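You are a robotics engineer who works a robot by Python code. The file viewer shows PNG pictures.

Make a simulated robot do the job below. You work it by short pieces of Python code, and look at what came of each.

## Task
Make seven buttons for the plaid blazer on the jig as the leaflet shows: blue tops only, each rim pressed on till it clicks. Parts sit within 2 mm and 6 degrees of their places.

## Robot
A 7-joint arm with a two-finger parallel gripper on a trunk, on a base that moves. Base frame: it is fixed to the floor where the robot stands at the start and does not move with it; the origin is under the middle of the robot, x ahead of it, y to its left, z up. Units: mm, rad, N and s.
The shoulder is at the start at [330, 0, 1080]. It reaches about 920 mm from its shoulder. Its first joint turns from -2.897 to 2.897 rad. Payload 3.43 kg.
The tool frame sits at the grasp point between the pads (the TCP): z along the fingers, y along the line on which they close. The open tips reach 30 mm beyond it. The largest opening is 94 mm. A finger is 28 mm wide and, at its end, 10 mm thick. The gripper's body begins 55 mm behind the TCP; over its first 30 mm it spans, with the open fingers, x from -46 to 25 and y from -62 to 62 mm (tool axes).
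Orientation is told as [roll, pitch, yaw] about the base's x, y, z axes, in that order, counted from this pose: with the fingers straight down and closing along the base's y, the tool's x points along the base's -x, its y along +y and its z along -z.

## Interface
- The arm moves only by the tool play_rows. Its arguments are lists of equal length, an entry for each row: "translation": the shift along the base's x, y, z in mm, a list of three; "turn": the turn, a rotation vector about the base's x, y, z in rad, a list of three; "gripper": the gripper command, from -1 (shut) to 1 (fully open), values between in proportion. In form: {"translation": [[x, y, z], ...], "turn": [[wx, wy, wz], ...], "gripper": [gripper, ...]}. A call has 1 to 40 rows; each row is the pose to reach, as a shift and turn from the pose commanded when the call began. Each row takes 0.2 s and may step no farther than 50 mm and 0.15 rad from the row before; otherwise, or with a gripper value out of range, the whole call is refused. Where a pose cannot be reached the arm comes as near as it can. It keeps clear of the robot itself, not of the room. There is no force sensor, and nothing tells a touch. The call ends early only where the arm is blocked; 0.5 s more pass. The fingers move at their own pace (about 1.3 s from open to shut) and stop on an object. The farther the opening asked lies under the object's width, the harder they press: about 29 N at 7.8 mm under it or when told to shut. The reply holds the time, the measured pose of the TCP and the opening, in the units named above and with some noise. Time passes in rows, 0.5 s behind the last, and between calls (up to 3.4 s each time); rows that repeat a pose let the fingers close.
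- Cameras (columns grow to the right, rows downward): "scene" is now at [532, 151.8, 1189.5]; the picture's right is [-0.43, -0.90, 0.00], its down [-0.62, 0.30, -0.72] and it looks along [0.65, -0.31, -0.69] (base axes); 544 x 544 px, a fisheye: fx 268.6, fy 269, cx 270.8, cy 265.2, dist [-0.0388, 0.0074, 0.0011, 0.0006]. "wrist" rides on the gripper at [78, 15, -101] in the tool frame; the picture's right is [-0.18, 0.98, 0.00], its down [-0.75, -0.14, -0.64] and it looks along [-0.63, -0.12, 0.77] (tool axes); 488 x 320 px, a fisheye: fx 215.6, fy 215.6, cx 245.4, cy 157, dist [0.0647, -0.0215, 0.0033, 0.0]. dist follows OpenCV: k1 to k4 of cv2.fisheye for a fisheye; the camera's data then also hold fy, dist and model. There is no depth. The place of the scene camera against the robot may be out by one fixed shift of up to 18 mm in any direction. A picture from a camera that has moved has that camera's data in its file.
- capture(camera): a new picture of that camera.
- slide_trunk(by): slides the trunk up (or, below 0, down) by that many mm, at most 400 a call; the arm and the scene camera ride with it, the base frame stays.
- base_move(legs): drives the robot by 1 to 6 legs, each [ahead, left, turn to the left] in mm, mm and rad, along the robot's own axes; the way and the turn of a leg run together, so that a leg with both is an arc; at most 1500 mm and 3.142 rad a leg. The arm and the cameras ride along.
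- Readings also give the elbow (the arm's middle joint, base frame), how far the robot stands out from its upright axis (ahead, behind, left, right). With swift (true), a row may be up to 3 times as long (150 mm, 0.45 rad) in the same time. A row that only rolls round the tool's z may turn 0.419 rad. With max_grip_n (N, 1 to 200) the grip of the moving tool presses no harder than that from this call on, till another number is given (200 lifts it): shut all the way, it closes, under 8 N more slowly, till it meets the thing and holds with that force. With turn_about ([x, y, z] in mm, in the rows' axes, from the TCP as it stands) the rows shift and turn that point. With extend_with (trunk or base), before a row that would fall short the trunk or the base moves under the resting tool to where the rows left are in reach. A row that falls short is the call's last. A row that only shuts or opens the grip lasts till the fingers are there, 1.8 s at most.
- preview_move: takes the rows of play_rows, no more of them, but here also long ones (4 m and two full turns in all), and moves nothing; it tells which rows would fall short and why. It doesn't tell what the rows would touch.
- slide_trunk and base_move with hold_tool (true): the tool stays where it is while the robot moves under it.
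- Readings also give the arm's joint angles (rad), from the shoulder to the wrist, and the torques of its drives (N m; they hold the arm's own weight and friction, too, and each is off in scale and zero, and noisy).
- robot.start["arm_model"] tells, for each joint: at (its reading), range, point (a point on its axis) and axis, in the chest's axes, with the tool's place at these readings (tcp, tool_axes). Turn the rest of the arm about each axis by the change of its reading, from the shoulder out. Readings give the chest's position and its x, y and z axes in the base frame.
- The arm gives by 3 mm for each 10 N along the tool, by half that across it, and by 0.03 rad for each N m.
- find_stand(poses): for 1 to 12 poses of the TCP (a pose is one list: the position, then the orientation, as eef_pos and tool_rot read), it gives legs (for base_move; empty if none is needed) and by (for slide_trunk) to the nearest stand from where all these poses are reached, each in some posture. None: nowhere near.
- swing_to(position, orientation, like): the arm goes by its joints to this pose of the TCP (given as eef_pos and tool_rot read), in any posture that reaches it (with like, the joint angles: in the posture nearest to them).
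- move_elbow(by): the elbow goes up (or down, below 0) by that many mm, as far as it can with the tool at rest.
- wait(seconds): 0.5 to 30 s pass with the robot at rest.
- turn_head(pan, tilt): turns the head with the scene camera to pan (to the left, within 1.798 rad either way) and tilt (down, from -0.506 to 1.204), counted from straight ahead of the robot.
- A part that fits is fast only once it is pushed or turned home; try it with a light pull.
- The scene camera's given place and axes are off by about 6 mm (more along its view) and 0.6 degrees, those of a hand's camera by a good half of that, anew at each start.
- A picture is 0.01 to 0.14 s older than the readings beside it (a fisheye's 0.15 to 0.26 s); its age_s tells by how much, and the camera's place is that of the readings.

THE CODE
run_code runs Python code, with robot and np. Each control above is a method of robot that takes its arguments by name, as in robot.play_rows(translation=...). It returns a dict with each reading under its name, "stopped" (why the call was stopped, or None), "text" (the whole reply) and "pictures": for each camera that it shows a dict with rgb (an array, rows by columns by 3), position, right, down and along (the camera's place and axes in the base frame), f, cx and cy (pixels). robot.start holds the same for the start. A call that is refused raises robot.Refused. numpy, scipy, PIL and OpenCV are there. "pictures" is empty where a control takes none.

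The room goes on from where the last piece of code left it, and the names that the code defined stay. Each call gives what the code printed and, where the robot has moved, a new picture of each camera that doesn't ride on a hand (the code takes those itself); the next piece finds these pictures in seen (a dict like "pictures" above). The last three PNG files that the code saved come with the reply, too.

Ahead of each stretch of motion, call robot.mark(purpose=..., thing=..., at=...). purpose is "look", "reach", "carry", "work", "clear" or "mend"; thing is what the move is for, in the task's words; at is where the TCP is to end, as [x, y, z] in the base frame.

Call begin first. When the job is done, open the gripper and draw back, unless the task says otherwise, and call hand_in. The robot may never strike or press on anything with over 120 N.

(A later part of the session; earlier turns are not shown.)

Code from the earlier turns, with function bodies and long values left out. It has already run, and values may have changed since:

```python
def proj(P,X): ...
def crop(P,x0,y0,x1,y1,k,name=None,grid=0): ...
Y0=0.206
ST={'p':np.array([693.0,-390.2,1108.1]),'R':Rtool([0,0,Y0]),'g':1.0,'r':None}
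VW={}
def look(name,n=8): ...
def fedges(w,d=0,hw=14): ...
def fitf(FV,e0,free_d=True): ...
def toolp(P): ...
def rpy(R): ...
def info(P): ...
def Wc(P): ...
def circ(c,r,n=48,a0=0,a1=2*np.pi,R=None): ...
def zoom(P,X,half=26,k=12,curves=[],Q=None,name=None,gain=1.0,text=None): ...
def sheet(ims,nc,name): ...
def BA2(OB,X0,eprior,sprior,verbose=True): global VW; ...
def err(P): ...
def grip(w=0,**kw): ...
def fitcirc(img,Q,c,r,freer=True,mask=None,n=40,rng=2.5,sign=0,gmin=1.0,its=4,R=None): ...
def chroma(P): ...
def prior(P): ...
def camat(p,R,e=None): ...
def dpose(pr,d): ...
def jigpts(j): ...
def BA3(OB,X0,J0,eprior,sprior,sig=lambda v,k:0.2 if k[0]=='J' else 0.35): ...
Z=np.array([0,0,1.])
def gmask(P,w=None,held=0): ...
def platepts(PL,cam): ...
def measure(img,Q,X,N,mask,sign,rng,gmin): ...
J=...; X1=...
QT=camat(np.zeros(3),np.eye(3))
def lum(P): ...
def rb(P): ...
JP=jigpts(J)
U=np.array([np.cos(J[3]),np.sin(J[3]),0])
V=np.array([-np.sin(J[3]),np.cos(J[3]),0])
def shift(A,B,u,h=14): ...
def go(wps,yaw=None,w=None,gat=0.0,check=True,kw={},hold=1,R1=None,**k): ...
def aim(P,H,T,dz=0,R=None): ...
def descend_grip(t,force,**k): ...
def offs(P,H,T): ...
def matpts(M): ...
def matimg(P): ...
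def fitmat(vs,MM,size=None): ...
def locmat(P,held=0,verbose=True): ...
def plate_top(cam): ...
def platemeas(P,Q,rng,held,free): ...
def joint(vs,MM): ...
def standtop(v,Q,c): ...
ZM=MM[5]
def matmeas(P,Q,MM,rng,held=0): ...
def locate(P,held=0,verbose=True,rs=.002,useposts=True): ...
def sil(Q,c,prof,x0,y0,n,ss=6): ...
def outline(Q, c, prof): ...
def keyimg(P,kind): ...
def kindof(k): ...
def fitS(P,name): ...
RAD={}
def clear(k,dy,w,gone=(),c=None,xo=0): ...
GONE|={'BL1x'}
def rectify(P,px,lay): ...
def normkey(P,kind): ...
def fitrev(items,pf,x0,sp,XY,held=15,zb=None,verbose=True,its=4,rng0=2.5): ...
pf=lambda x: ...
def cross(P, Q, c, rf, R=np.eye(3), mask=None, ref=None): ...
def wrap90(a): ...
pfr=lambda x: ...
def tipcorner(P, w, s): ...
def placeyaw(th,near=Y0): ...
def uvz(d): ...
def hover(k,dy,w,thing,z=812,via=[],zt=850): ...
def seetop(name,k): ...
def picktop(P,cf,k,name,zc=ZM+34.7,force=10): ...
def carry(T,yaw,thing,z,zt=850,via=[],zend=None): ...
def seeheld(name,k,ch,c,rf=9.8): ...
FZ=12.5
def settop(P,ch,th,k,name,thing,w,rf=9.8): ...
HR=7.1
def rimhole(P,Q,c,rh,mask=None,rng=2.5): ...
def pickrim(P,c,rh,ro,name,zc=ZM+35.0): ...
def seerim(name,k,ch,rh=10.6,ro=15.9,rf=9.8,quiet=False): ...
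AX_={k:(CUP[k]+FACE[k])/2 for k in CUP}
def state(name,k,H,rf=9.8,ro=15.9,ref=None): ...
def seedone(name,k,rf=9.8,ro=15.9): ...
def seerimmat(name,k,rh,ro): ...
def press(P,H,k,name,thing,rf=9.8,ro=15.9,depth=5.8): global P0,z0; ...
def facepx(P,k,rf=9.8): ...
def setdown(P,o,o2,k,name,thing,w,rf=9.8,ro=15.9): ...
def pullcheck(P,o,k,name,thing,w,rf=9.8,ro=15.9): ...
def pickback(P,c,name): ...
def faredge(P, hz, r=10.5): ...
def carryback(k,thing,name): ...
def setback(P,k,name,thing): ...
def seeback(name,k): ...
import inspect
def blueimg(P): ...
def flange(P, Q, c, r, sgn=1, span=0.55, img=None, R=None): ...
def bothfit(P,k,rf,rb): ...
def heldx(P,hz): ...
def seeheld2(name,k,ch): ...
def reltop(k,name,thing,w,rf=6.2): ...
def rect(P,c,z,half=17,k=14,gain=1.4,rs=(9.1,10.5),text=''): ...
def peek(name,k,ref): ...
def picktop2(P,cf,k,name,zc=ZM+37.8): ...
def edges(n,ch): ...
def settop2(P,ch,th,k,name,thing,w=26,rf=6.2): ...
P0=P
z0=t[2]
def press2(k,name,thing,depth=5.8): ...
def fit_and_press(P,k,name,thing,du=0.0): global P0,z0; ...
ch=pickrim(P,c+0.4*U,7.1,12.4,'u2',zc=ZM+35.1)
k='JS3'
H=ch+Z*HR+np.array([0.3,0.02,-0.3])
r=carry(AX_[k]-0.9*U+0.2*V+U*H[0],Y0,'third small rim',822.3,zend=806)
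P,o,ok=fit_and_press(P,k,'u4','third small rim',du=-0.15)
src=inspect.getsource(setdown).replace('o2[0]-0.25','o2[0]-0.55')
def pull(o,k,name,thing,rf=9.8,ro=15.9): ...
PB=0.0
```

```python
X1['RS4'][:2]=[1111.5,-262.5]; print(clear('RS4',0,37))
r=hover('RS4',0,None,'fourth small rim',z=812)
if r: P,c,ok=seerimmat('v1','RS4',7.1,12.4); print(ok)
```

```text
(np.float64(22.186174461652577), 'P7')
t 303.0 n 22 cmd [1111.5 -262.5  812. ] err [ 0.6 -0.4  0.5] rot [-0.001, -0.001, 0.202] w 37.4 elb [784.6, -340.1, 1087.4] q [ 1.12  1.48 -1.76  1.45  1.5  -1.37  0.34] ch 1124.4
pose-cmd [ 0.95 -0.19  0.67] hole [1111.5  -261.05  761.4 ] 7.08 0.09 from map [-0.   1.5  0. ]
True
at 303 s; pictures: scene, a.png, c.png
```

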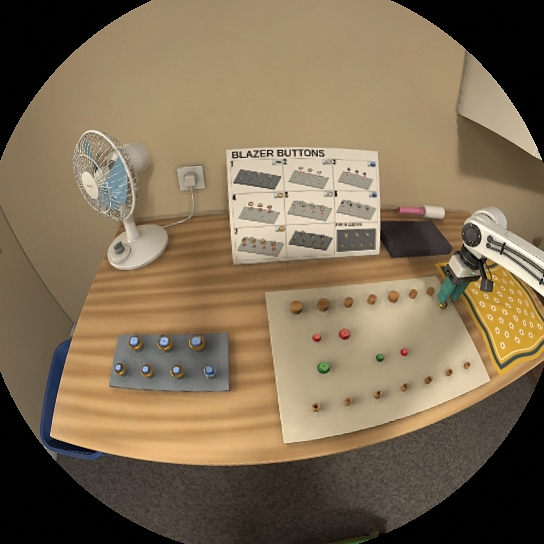

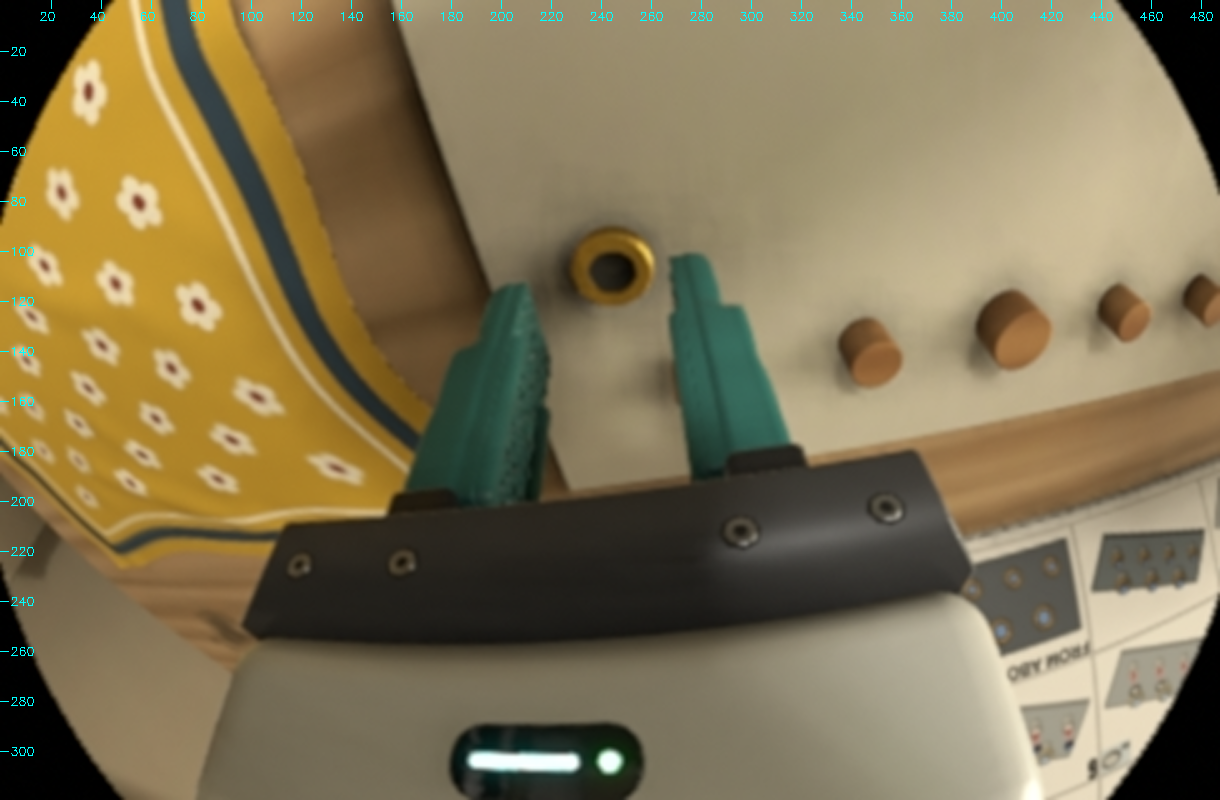

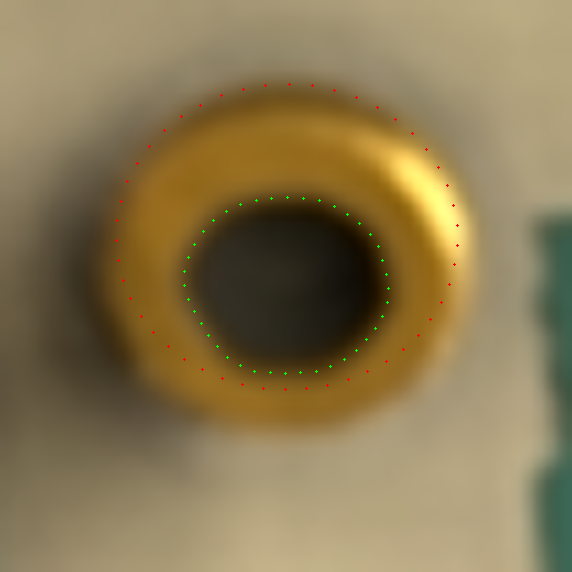

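```python
ch=pickrim(P,c,7.1,12.4,'v2',zc=ZM+35.1); print(ST['r']['gripper_width'])
```

```text
t 304.8 n 6 cmd [1110.4 -260.4  789.4] err [-0.   0.  -0.2] rot [-0.001, -0.001, 0.202] w 24.5 elb [785.2, -337.7, 1069.5] q [ 1.12  1.44 -1.78  1.43  1.47 -1.35  0.34] ch 1124.4
pose-cmd [ 0.42 -0.48 -0.46] hole in tool [-0.05 -0.29 27.53] 7.11 0.17
24.5
at 305 s; pictures: scene, b.png
```

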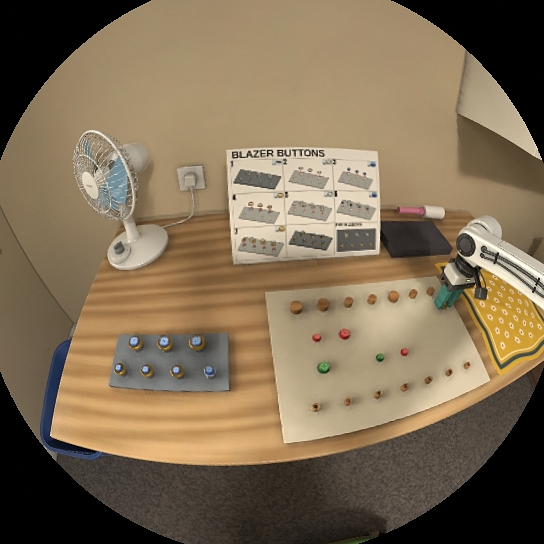

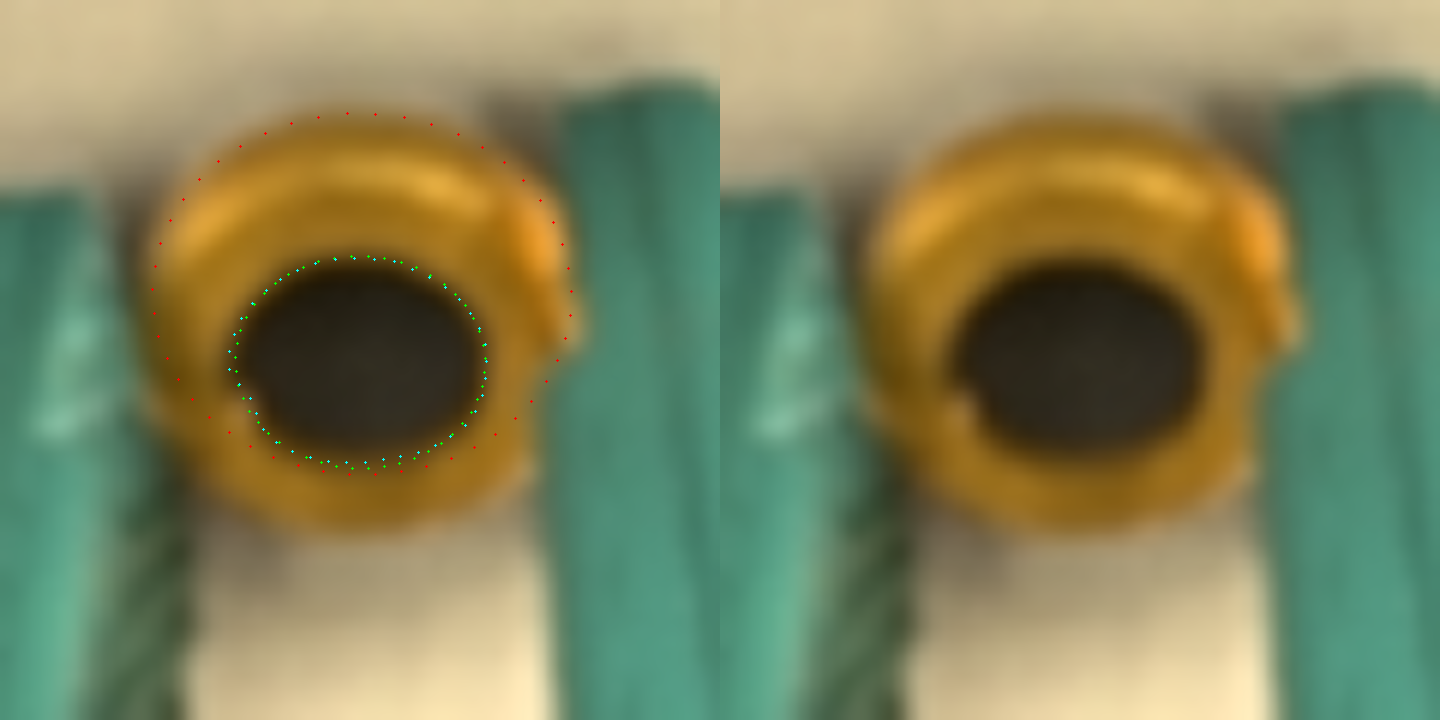

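```python
GONE.add('RS4'); k='JS4'; H=ch+Z*HR+np.array([0.3,-0.08,-0.2]); print(H)
r=carry(AX_[k]-0.8*U+0.2*V+U*H[0],Y0,'fourth small rim',822.0,zend=806)
if r:
    P,c2,o,im=seerim('v3',k,ch,rh=7.1,ro=12.4,rf=6.2); sheet([im,zoom(P,ch,31,10,Q=QT,gain=1.4)],2,'c.png')
```

```text
[ 0.24519699 -0.37131101 34.42980588]
t 309.4 n 22 cmd [887.7 283.  822. ] err [0.2 0.5 0.2] rot [-0.001, -0.001, 0.202] w 24.2 elb [901.1, -59.5, 1068.1] q [ 0.27  1.44 -1.74  1.95  1.39 -1.46  1.7 ] ch 1122.4
loc [887.6  282.85 822.5 ] -cmd [-0.08 -0.12  0.5 ] -prior [-0.65 -0.84  0.13] rpy [-0.0025 -0.0015  0.2042] sd [0.16 0.23 0.34] e0:24/0.06 e1:3/0.15 e2:3/0.08 e3:9/0.05
hole in tool [-0.01 -0.5  27.53] 7.18 0.15 offset u,v,z [-0.56 -0.27 15.53]
at 309 s; pictures: scene, c.png
```

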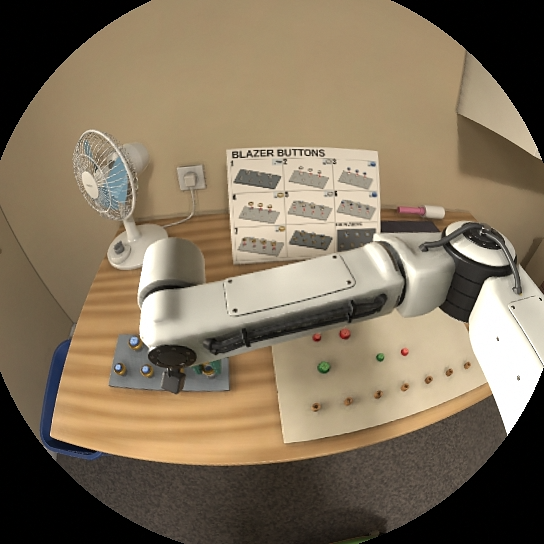

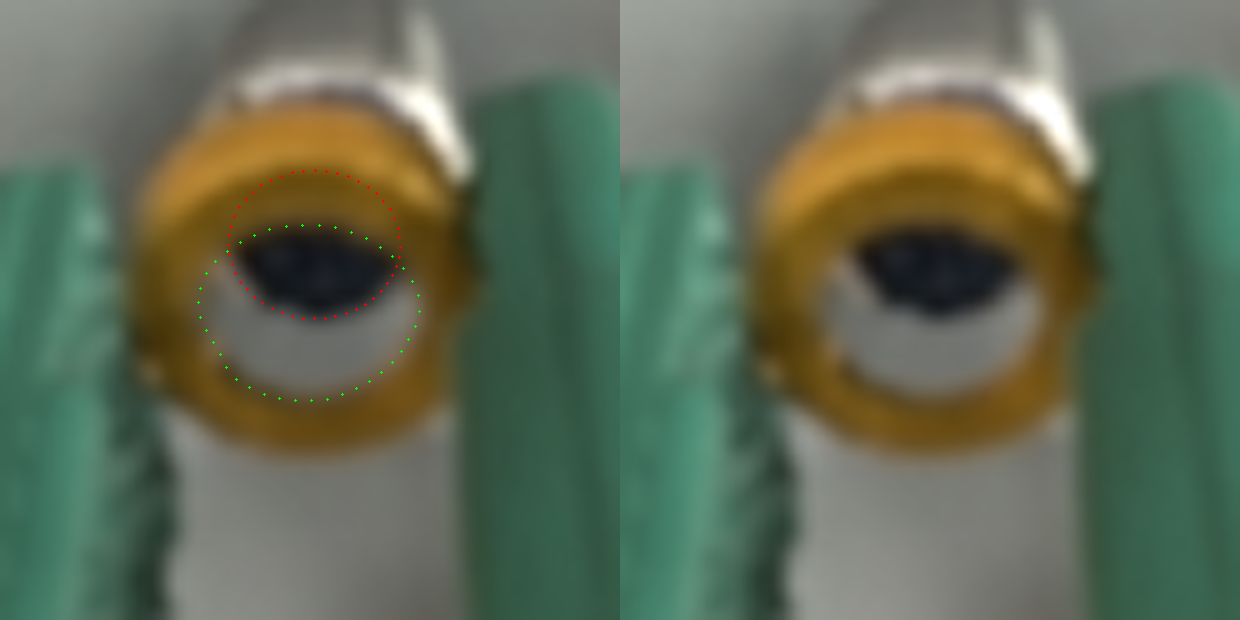

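```python
P,o,ok=fit_and_press(P,k,'v4','fourth small rim',du=-0.05)
```

```text
t 310.6 n 5 cmd [888.4 283.5 808.9] err [-1.1  0.3  0.7] rot [-0.001, -0.001, 0.204] w 24.2 elb [897.9, -57.2, 1061.8] q [ 0.27  1.42 -1.76  1.93  1.36 -1.45  1.7 ] ch 1122.5
v4 cmd 2.6 rim [ 0.65 -0.04  2.32] give -0.3 rpy [-0.0031 -0.0002  0.205 ] face [0.24 0.73] ang 1.9 face px [241.87 127.46] rim px shift [0.13 0.08] w 24.2 tq [22.98, 15.8]
t 312.1 n 7 cmd [888.8 283.6 800.5] err [-0.5  0.1  6.2] rot [-0.001, -0.001, 0.202] w 24.6 elb [899.1, -57.2, 1058.8] q [ 0.26  1.42 -1.76  1.92  1.36 -1.45  1.69] ch 1122.6
v4x cmd -5.8 rim [ 1.34  0.26 -0.79] give 5.0 rpy [-0.002  -0.      0.2034] face [0.75 0.43] ang 0.0 face px [240.85 129.91] rim px shift [ 0.1  -0.01] w 24.6 tq [18.13, 9.25]
at 312 s; pictures: scene, c.png
```

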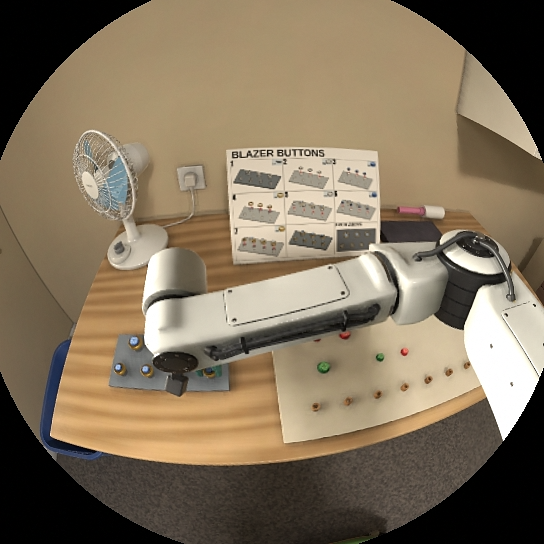

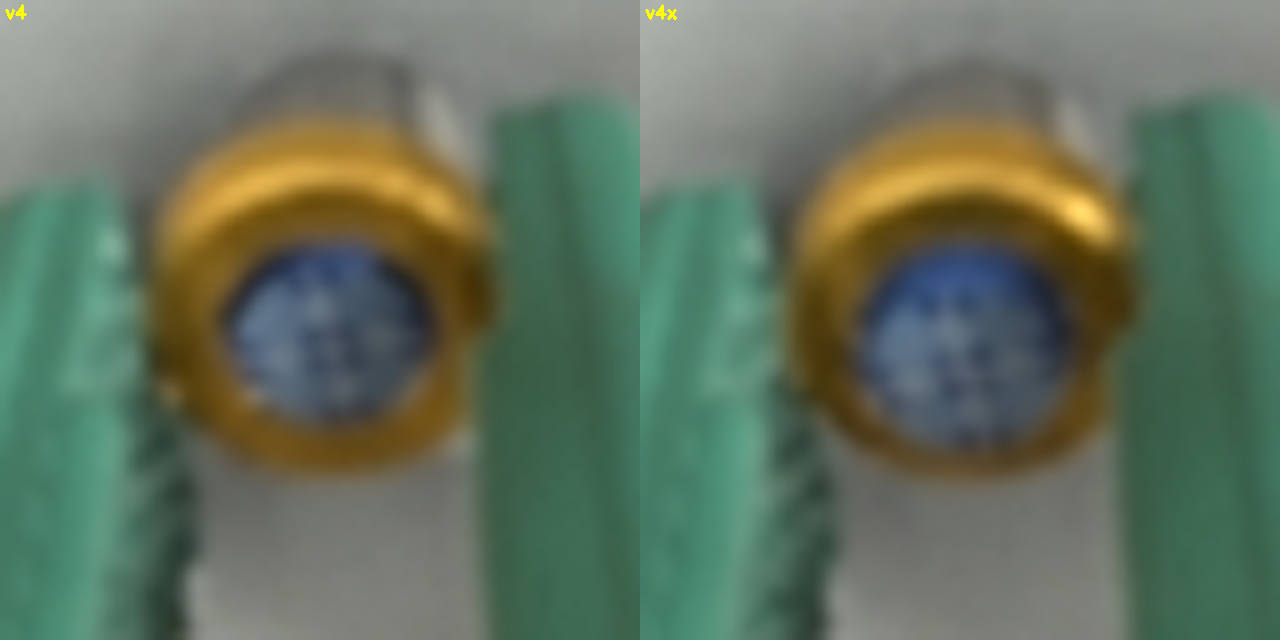

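```python
PB=0.4
P2,o2=pullcheck(P,o,k,'v6','fourth small',42,rf=6.2,ro=12.4)
```

```text
t 313.4 n 6 cmd [888.4 283.5 809.1] err [ 0.9 -0.2  0.2] rot [-0.001, -0.001, 0.202] w 24.4 elb [896.8, -56.6, 1061.6] q [ 0.27  1.42 -1.76  1.93  1.36 -1.45  1.7 ] ch 1122.4
v6p cmd 2.8 rim [0.59 0.07 1.71] give -1.1 rpy [-0.0017 -0.0014  0.2046] face [-0.22 -2.01] ang 42.4 face px [237.58 128.19] rim px shift [ 0.08 -0.04] w 24.4 tq [22.72, 15.73]
lift 2.5 face moved in hand, px [-0.08  0.04]
recentre [0.46 0.08 0.  ]
t 314.1 n 3 cmd [888.8 283.7 805.7] err [ 0.1 -0.6 -0.1] rot [-0.001, -0.001, 0.202] w 24.4 elb [898.5, -54.6, 1056.8] q [ 0.27  1.41 -1.76  1.93  1.36 -1.45  1.69] ch 1122.5
t 315.3 n 1 cmd [888.8 283.7 805.7] err [ 0.4 -0.5 -0.5] rot [-0.001, -0.001, 0.202] w 42.5 elb [895.1, -57.0, 1057.3] q [ 0.27  1.41 -1.76  1.93  1.36 -1.45  1.69] ch 1122.4
JS4 face from post [-0.03  0.05 12.5 ] angle 1.8 0.027
at 315 s; pictures: scene, b.png
```

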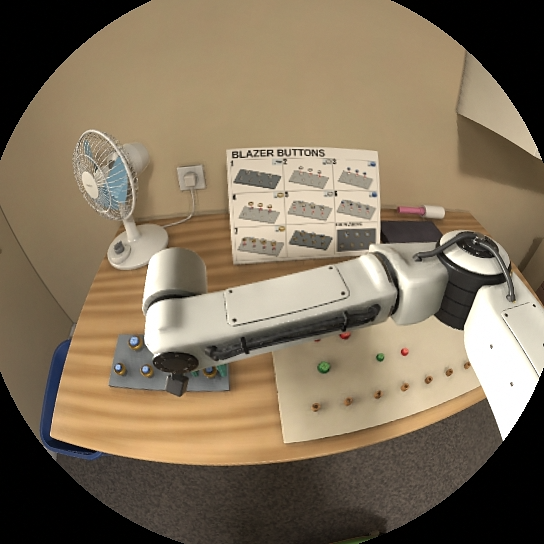

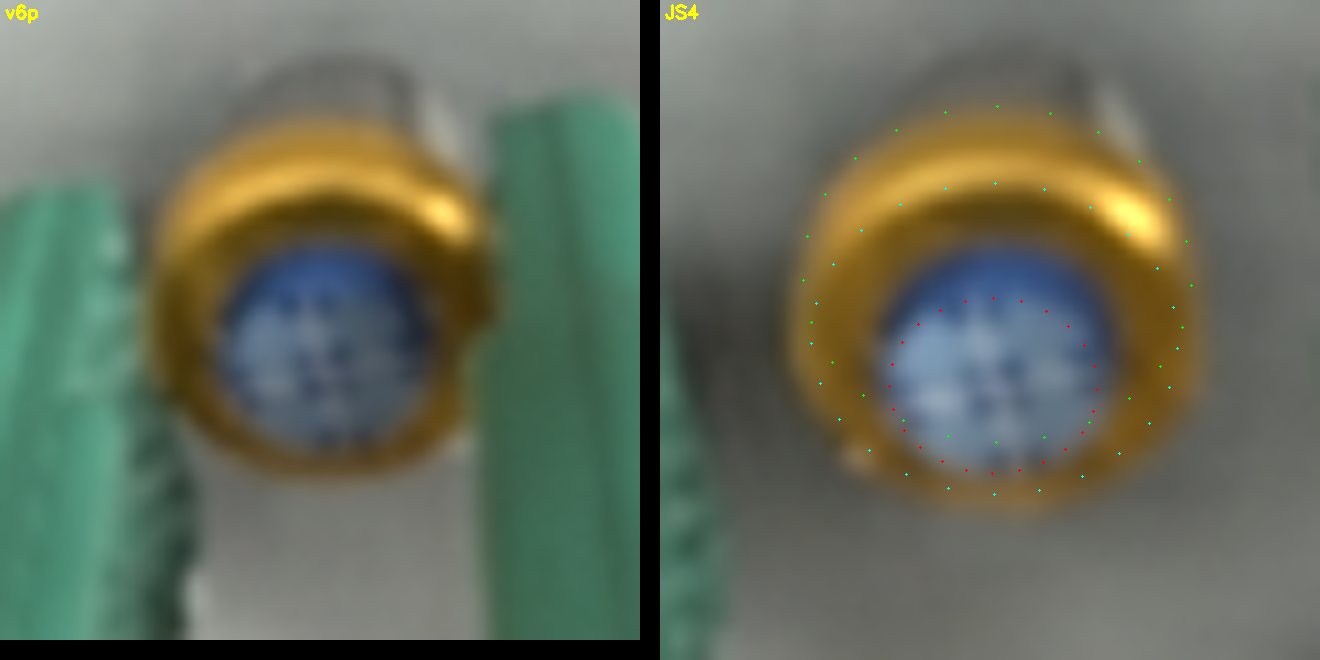

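```python
p=ST['p'].copy(); t=np.array([p[0]+8,p[1]-20,915.])
robot.mark(purpose='clear',thing='finished buttons',at=np.round(t).tolist())
r=go([[p[0],p[1],870],t],w=80,gat=0.3,rad=[30],acc=12,dec=9,hold=2)
P=look('w1',12); locate(P); crop(P,0,0,488,320,2.5,'a.png',20)
ims=[]
for k in ['JS1','JS2','JS3','JS4','JL1','JL2','JL3']:
    rf=9.8 if k[1]=='L' else 6.2
    cf,th,amp=cross(P,P['Q'],JP[k]+Z*FZ,rf); print(k,uvz(cf-JP[k])[:2],'angle %.1f amp %.3f'%(np.degrees(wrap90(th-J[3])),amp))
    ims.append(rect(P,JP[k],FZ,half=22,k=9,rs=(rf+.3,),gain=1.2,text=k))
sheet(ims,4,'b.png')
```

```text
t 317.2 n 9 cmd [896.8 263.7 915. ] err [0.5 0.6 0.2] rot [0.001, -0.001, 0.202] w 80.6 elb [905.5, -80.9, 1120.1] q [ 0.33  1.57 -1.58  2.02  1.56 -1.56  1.69] ch 1125.0
loc [897.04 264.24 915.17] -cmd [0.22 0.57 0.17] -prior [-0.02  0.41 -0.26] rpy [-0.0014 -0.0014  0.2054] sd [0.28 0.28 0.33] e0:24/0.23 e1:10/0.15 e2:14/0.07 e3:10/0.08
JS1 [-0.81  0.82] angle 1.8 amp 0.016
JS2 [-0.91  0.89] angle 0.7 amp 0.022
JS3 [-0.42  0.32] angle -1.0 amp 0.023
JS4 [0.03 0.39] angle 3.0 amp 0.021
JL1 [-0.65  0.24] angle -0.6 amp 0.034
JL2 [-0.92  0.21] angle -1.6 amp 0.038
JL3 [-0.89  1.42] angle -1.2 amp 0.040
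at 317 s; pictures: scene, a.png, b.png
```

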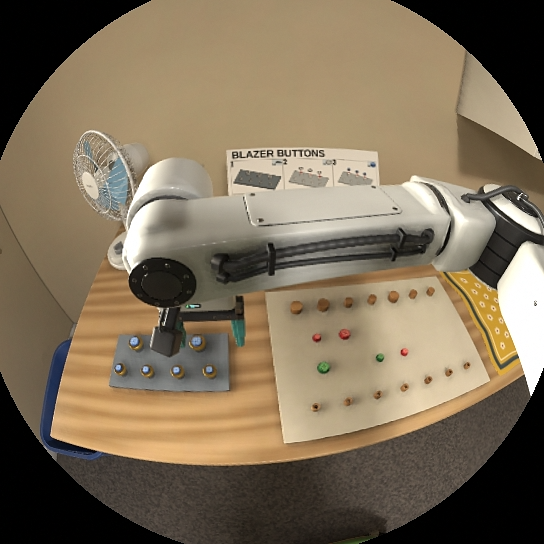

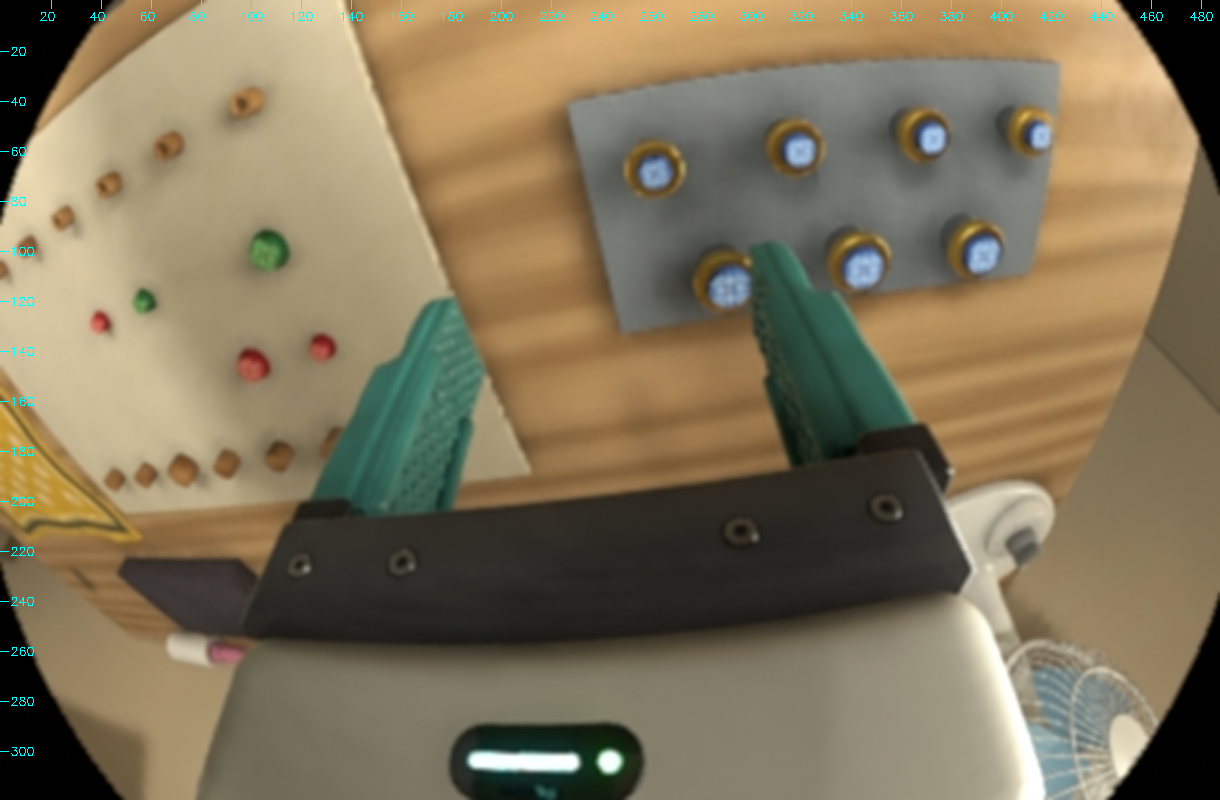

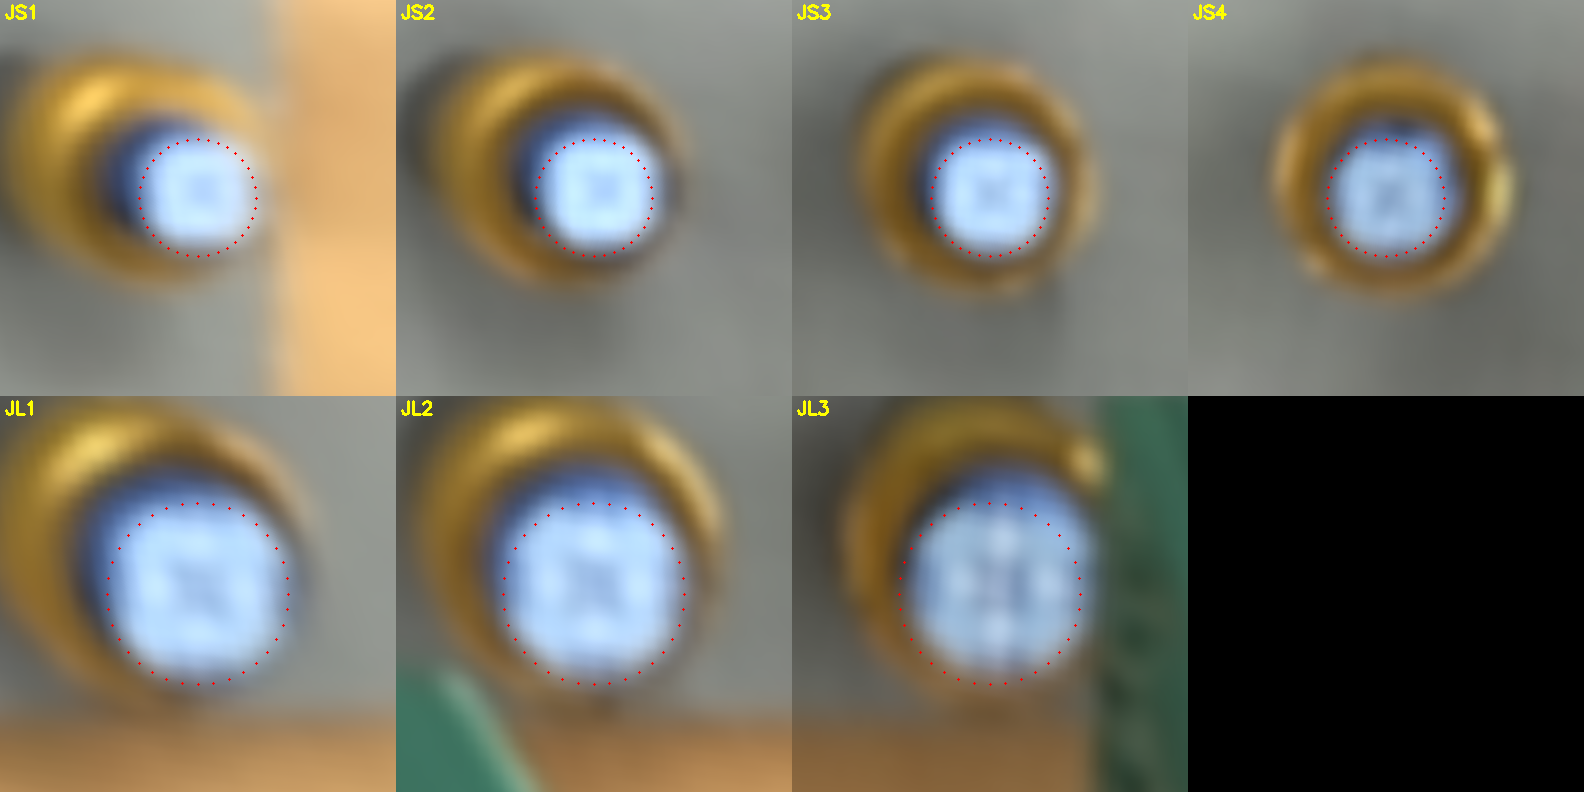

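```python
for n in ['j5d','k3','l3','m3','n3','p3','q3','r3','s3','t3','u3','v3','v6d','s1']:
    P_=VW.get(n)
    if P_ is None or 'Q' not in P_: continue
    out=[]
    for k in ['JL1','JL2','JL3']:
        u=proj(P_['Q'],JP[k]+Z*FZ)[0]
        if not(20<u[0]<470 and 20<u[1]<300): continue
        cf,th,amp=cross(P_,P_['Q'],JP[k]+Z*FZ,9.8)
        if amp>0.03: out.append('%s %s %.1f°'%(k,uvz(cf-JP[k])[:2],np.degrees(wrap90(th-J[3]))))
    print(n,' | '.join(out))
P=VW['w1']
cur=[circ(np.r_[X1[k][:2],ZM+5],RAD[k]+2,24) for k in ['gr1','gr2','red1','red2','red3']]
sheet([zoom(P,np.r_[965,10,ZM],62,8,cur,Q=P['Q'])],1,'c.png')
```

```text
j5d JL1 [-0.32 -0.15] -1.2° | JL2 [-0.75 -0.45] -2.2° | JL3 [-0.99  0.7 ] -1.2°
k3 JL2 [-0.76 -0.15] -2.8°
l3 
m3 JL1 [-0.03 -0.14] -1.2°
n3 JL1 [-0.26  0.23] -0.4° | JL2 [-0.56 -0.12] -2.4°
p3 JL1 [-0.36 -0.04] -1.4°
q3 JL1 [-0.24 -0.08] -1.6° | JL2 [-0.6  -0.37] -1.6°
r3 JL1 [-0.23  0.2 ] -0.9° | JL2 [-0.63 -0.21] -2.9°
s3 JL2 [-0.69 -0.15] -2.4°
t3 
u3 JL1 [-0.23  0.07] -1.3°
v3 JL1 [-0.27  0.25] -0.9° | JL2 [-0.62 -0.02] -2.3°
v6d JL1 [-0.18  0.31] -0.7° | JL2 [-1.71  0.12] -6.7°
s1 JL3 [-1.71  0.47] -1.2°
at 317 s; pictures: c.png
```

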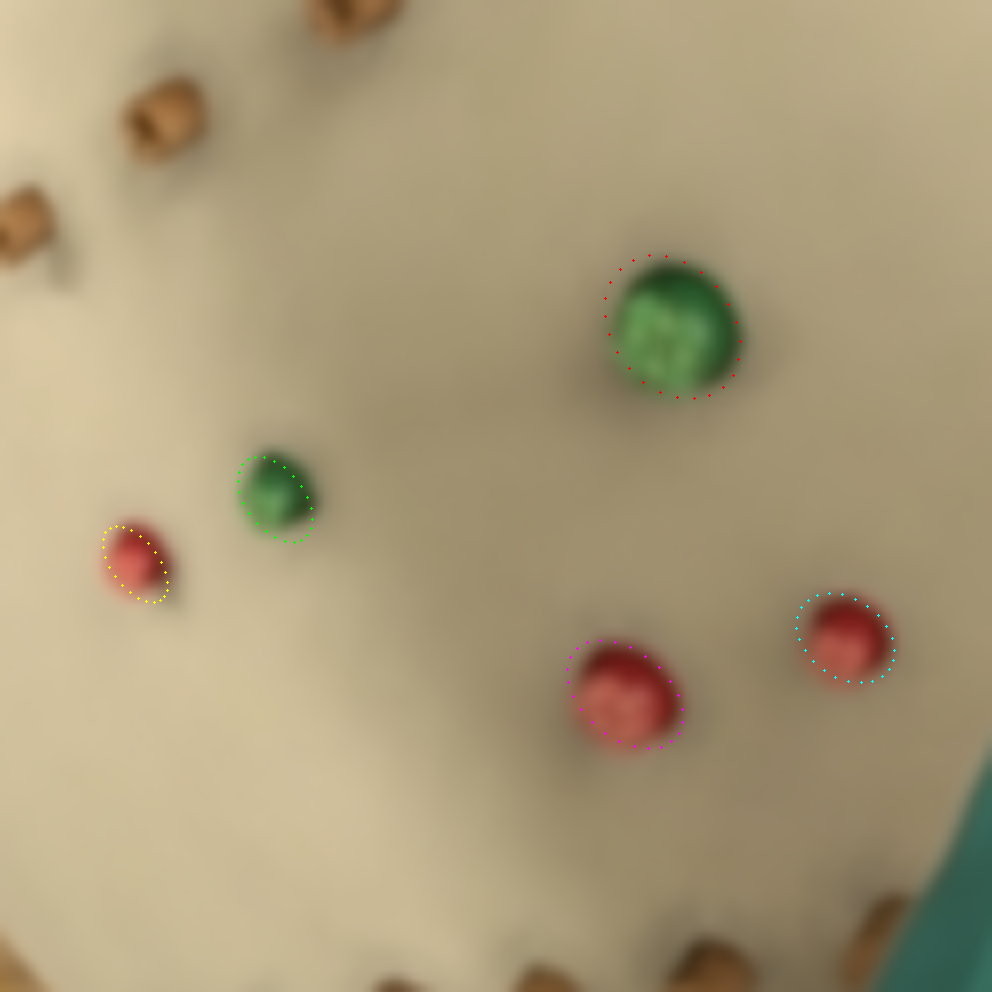

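Request:
hand_in()

```text
Handed in.
```

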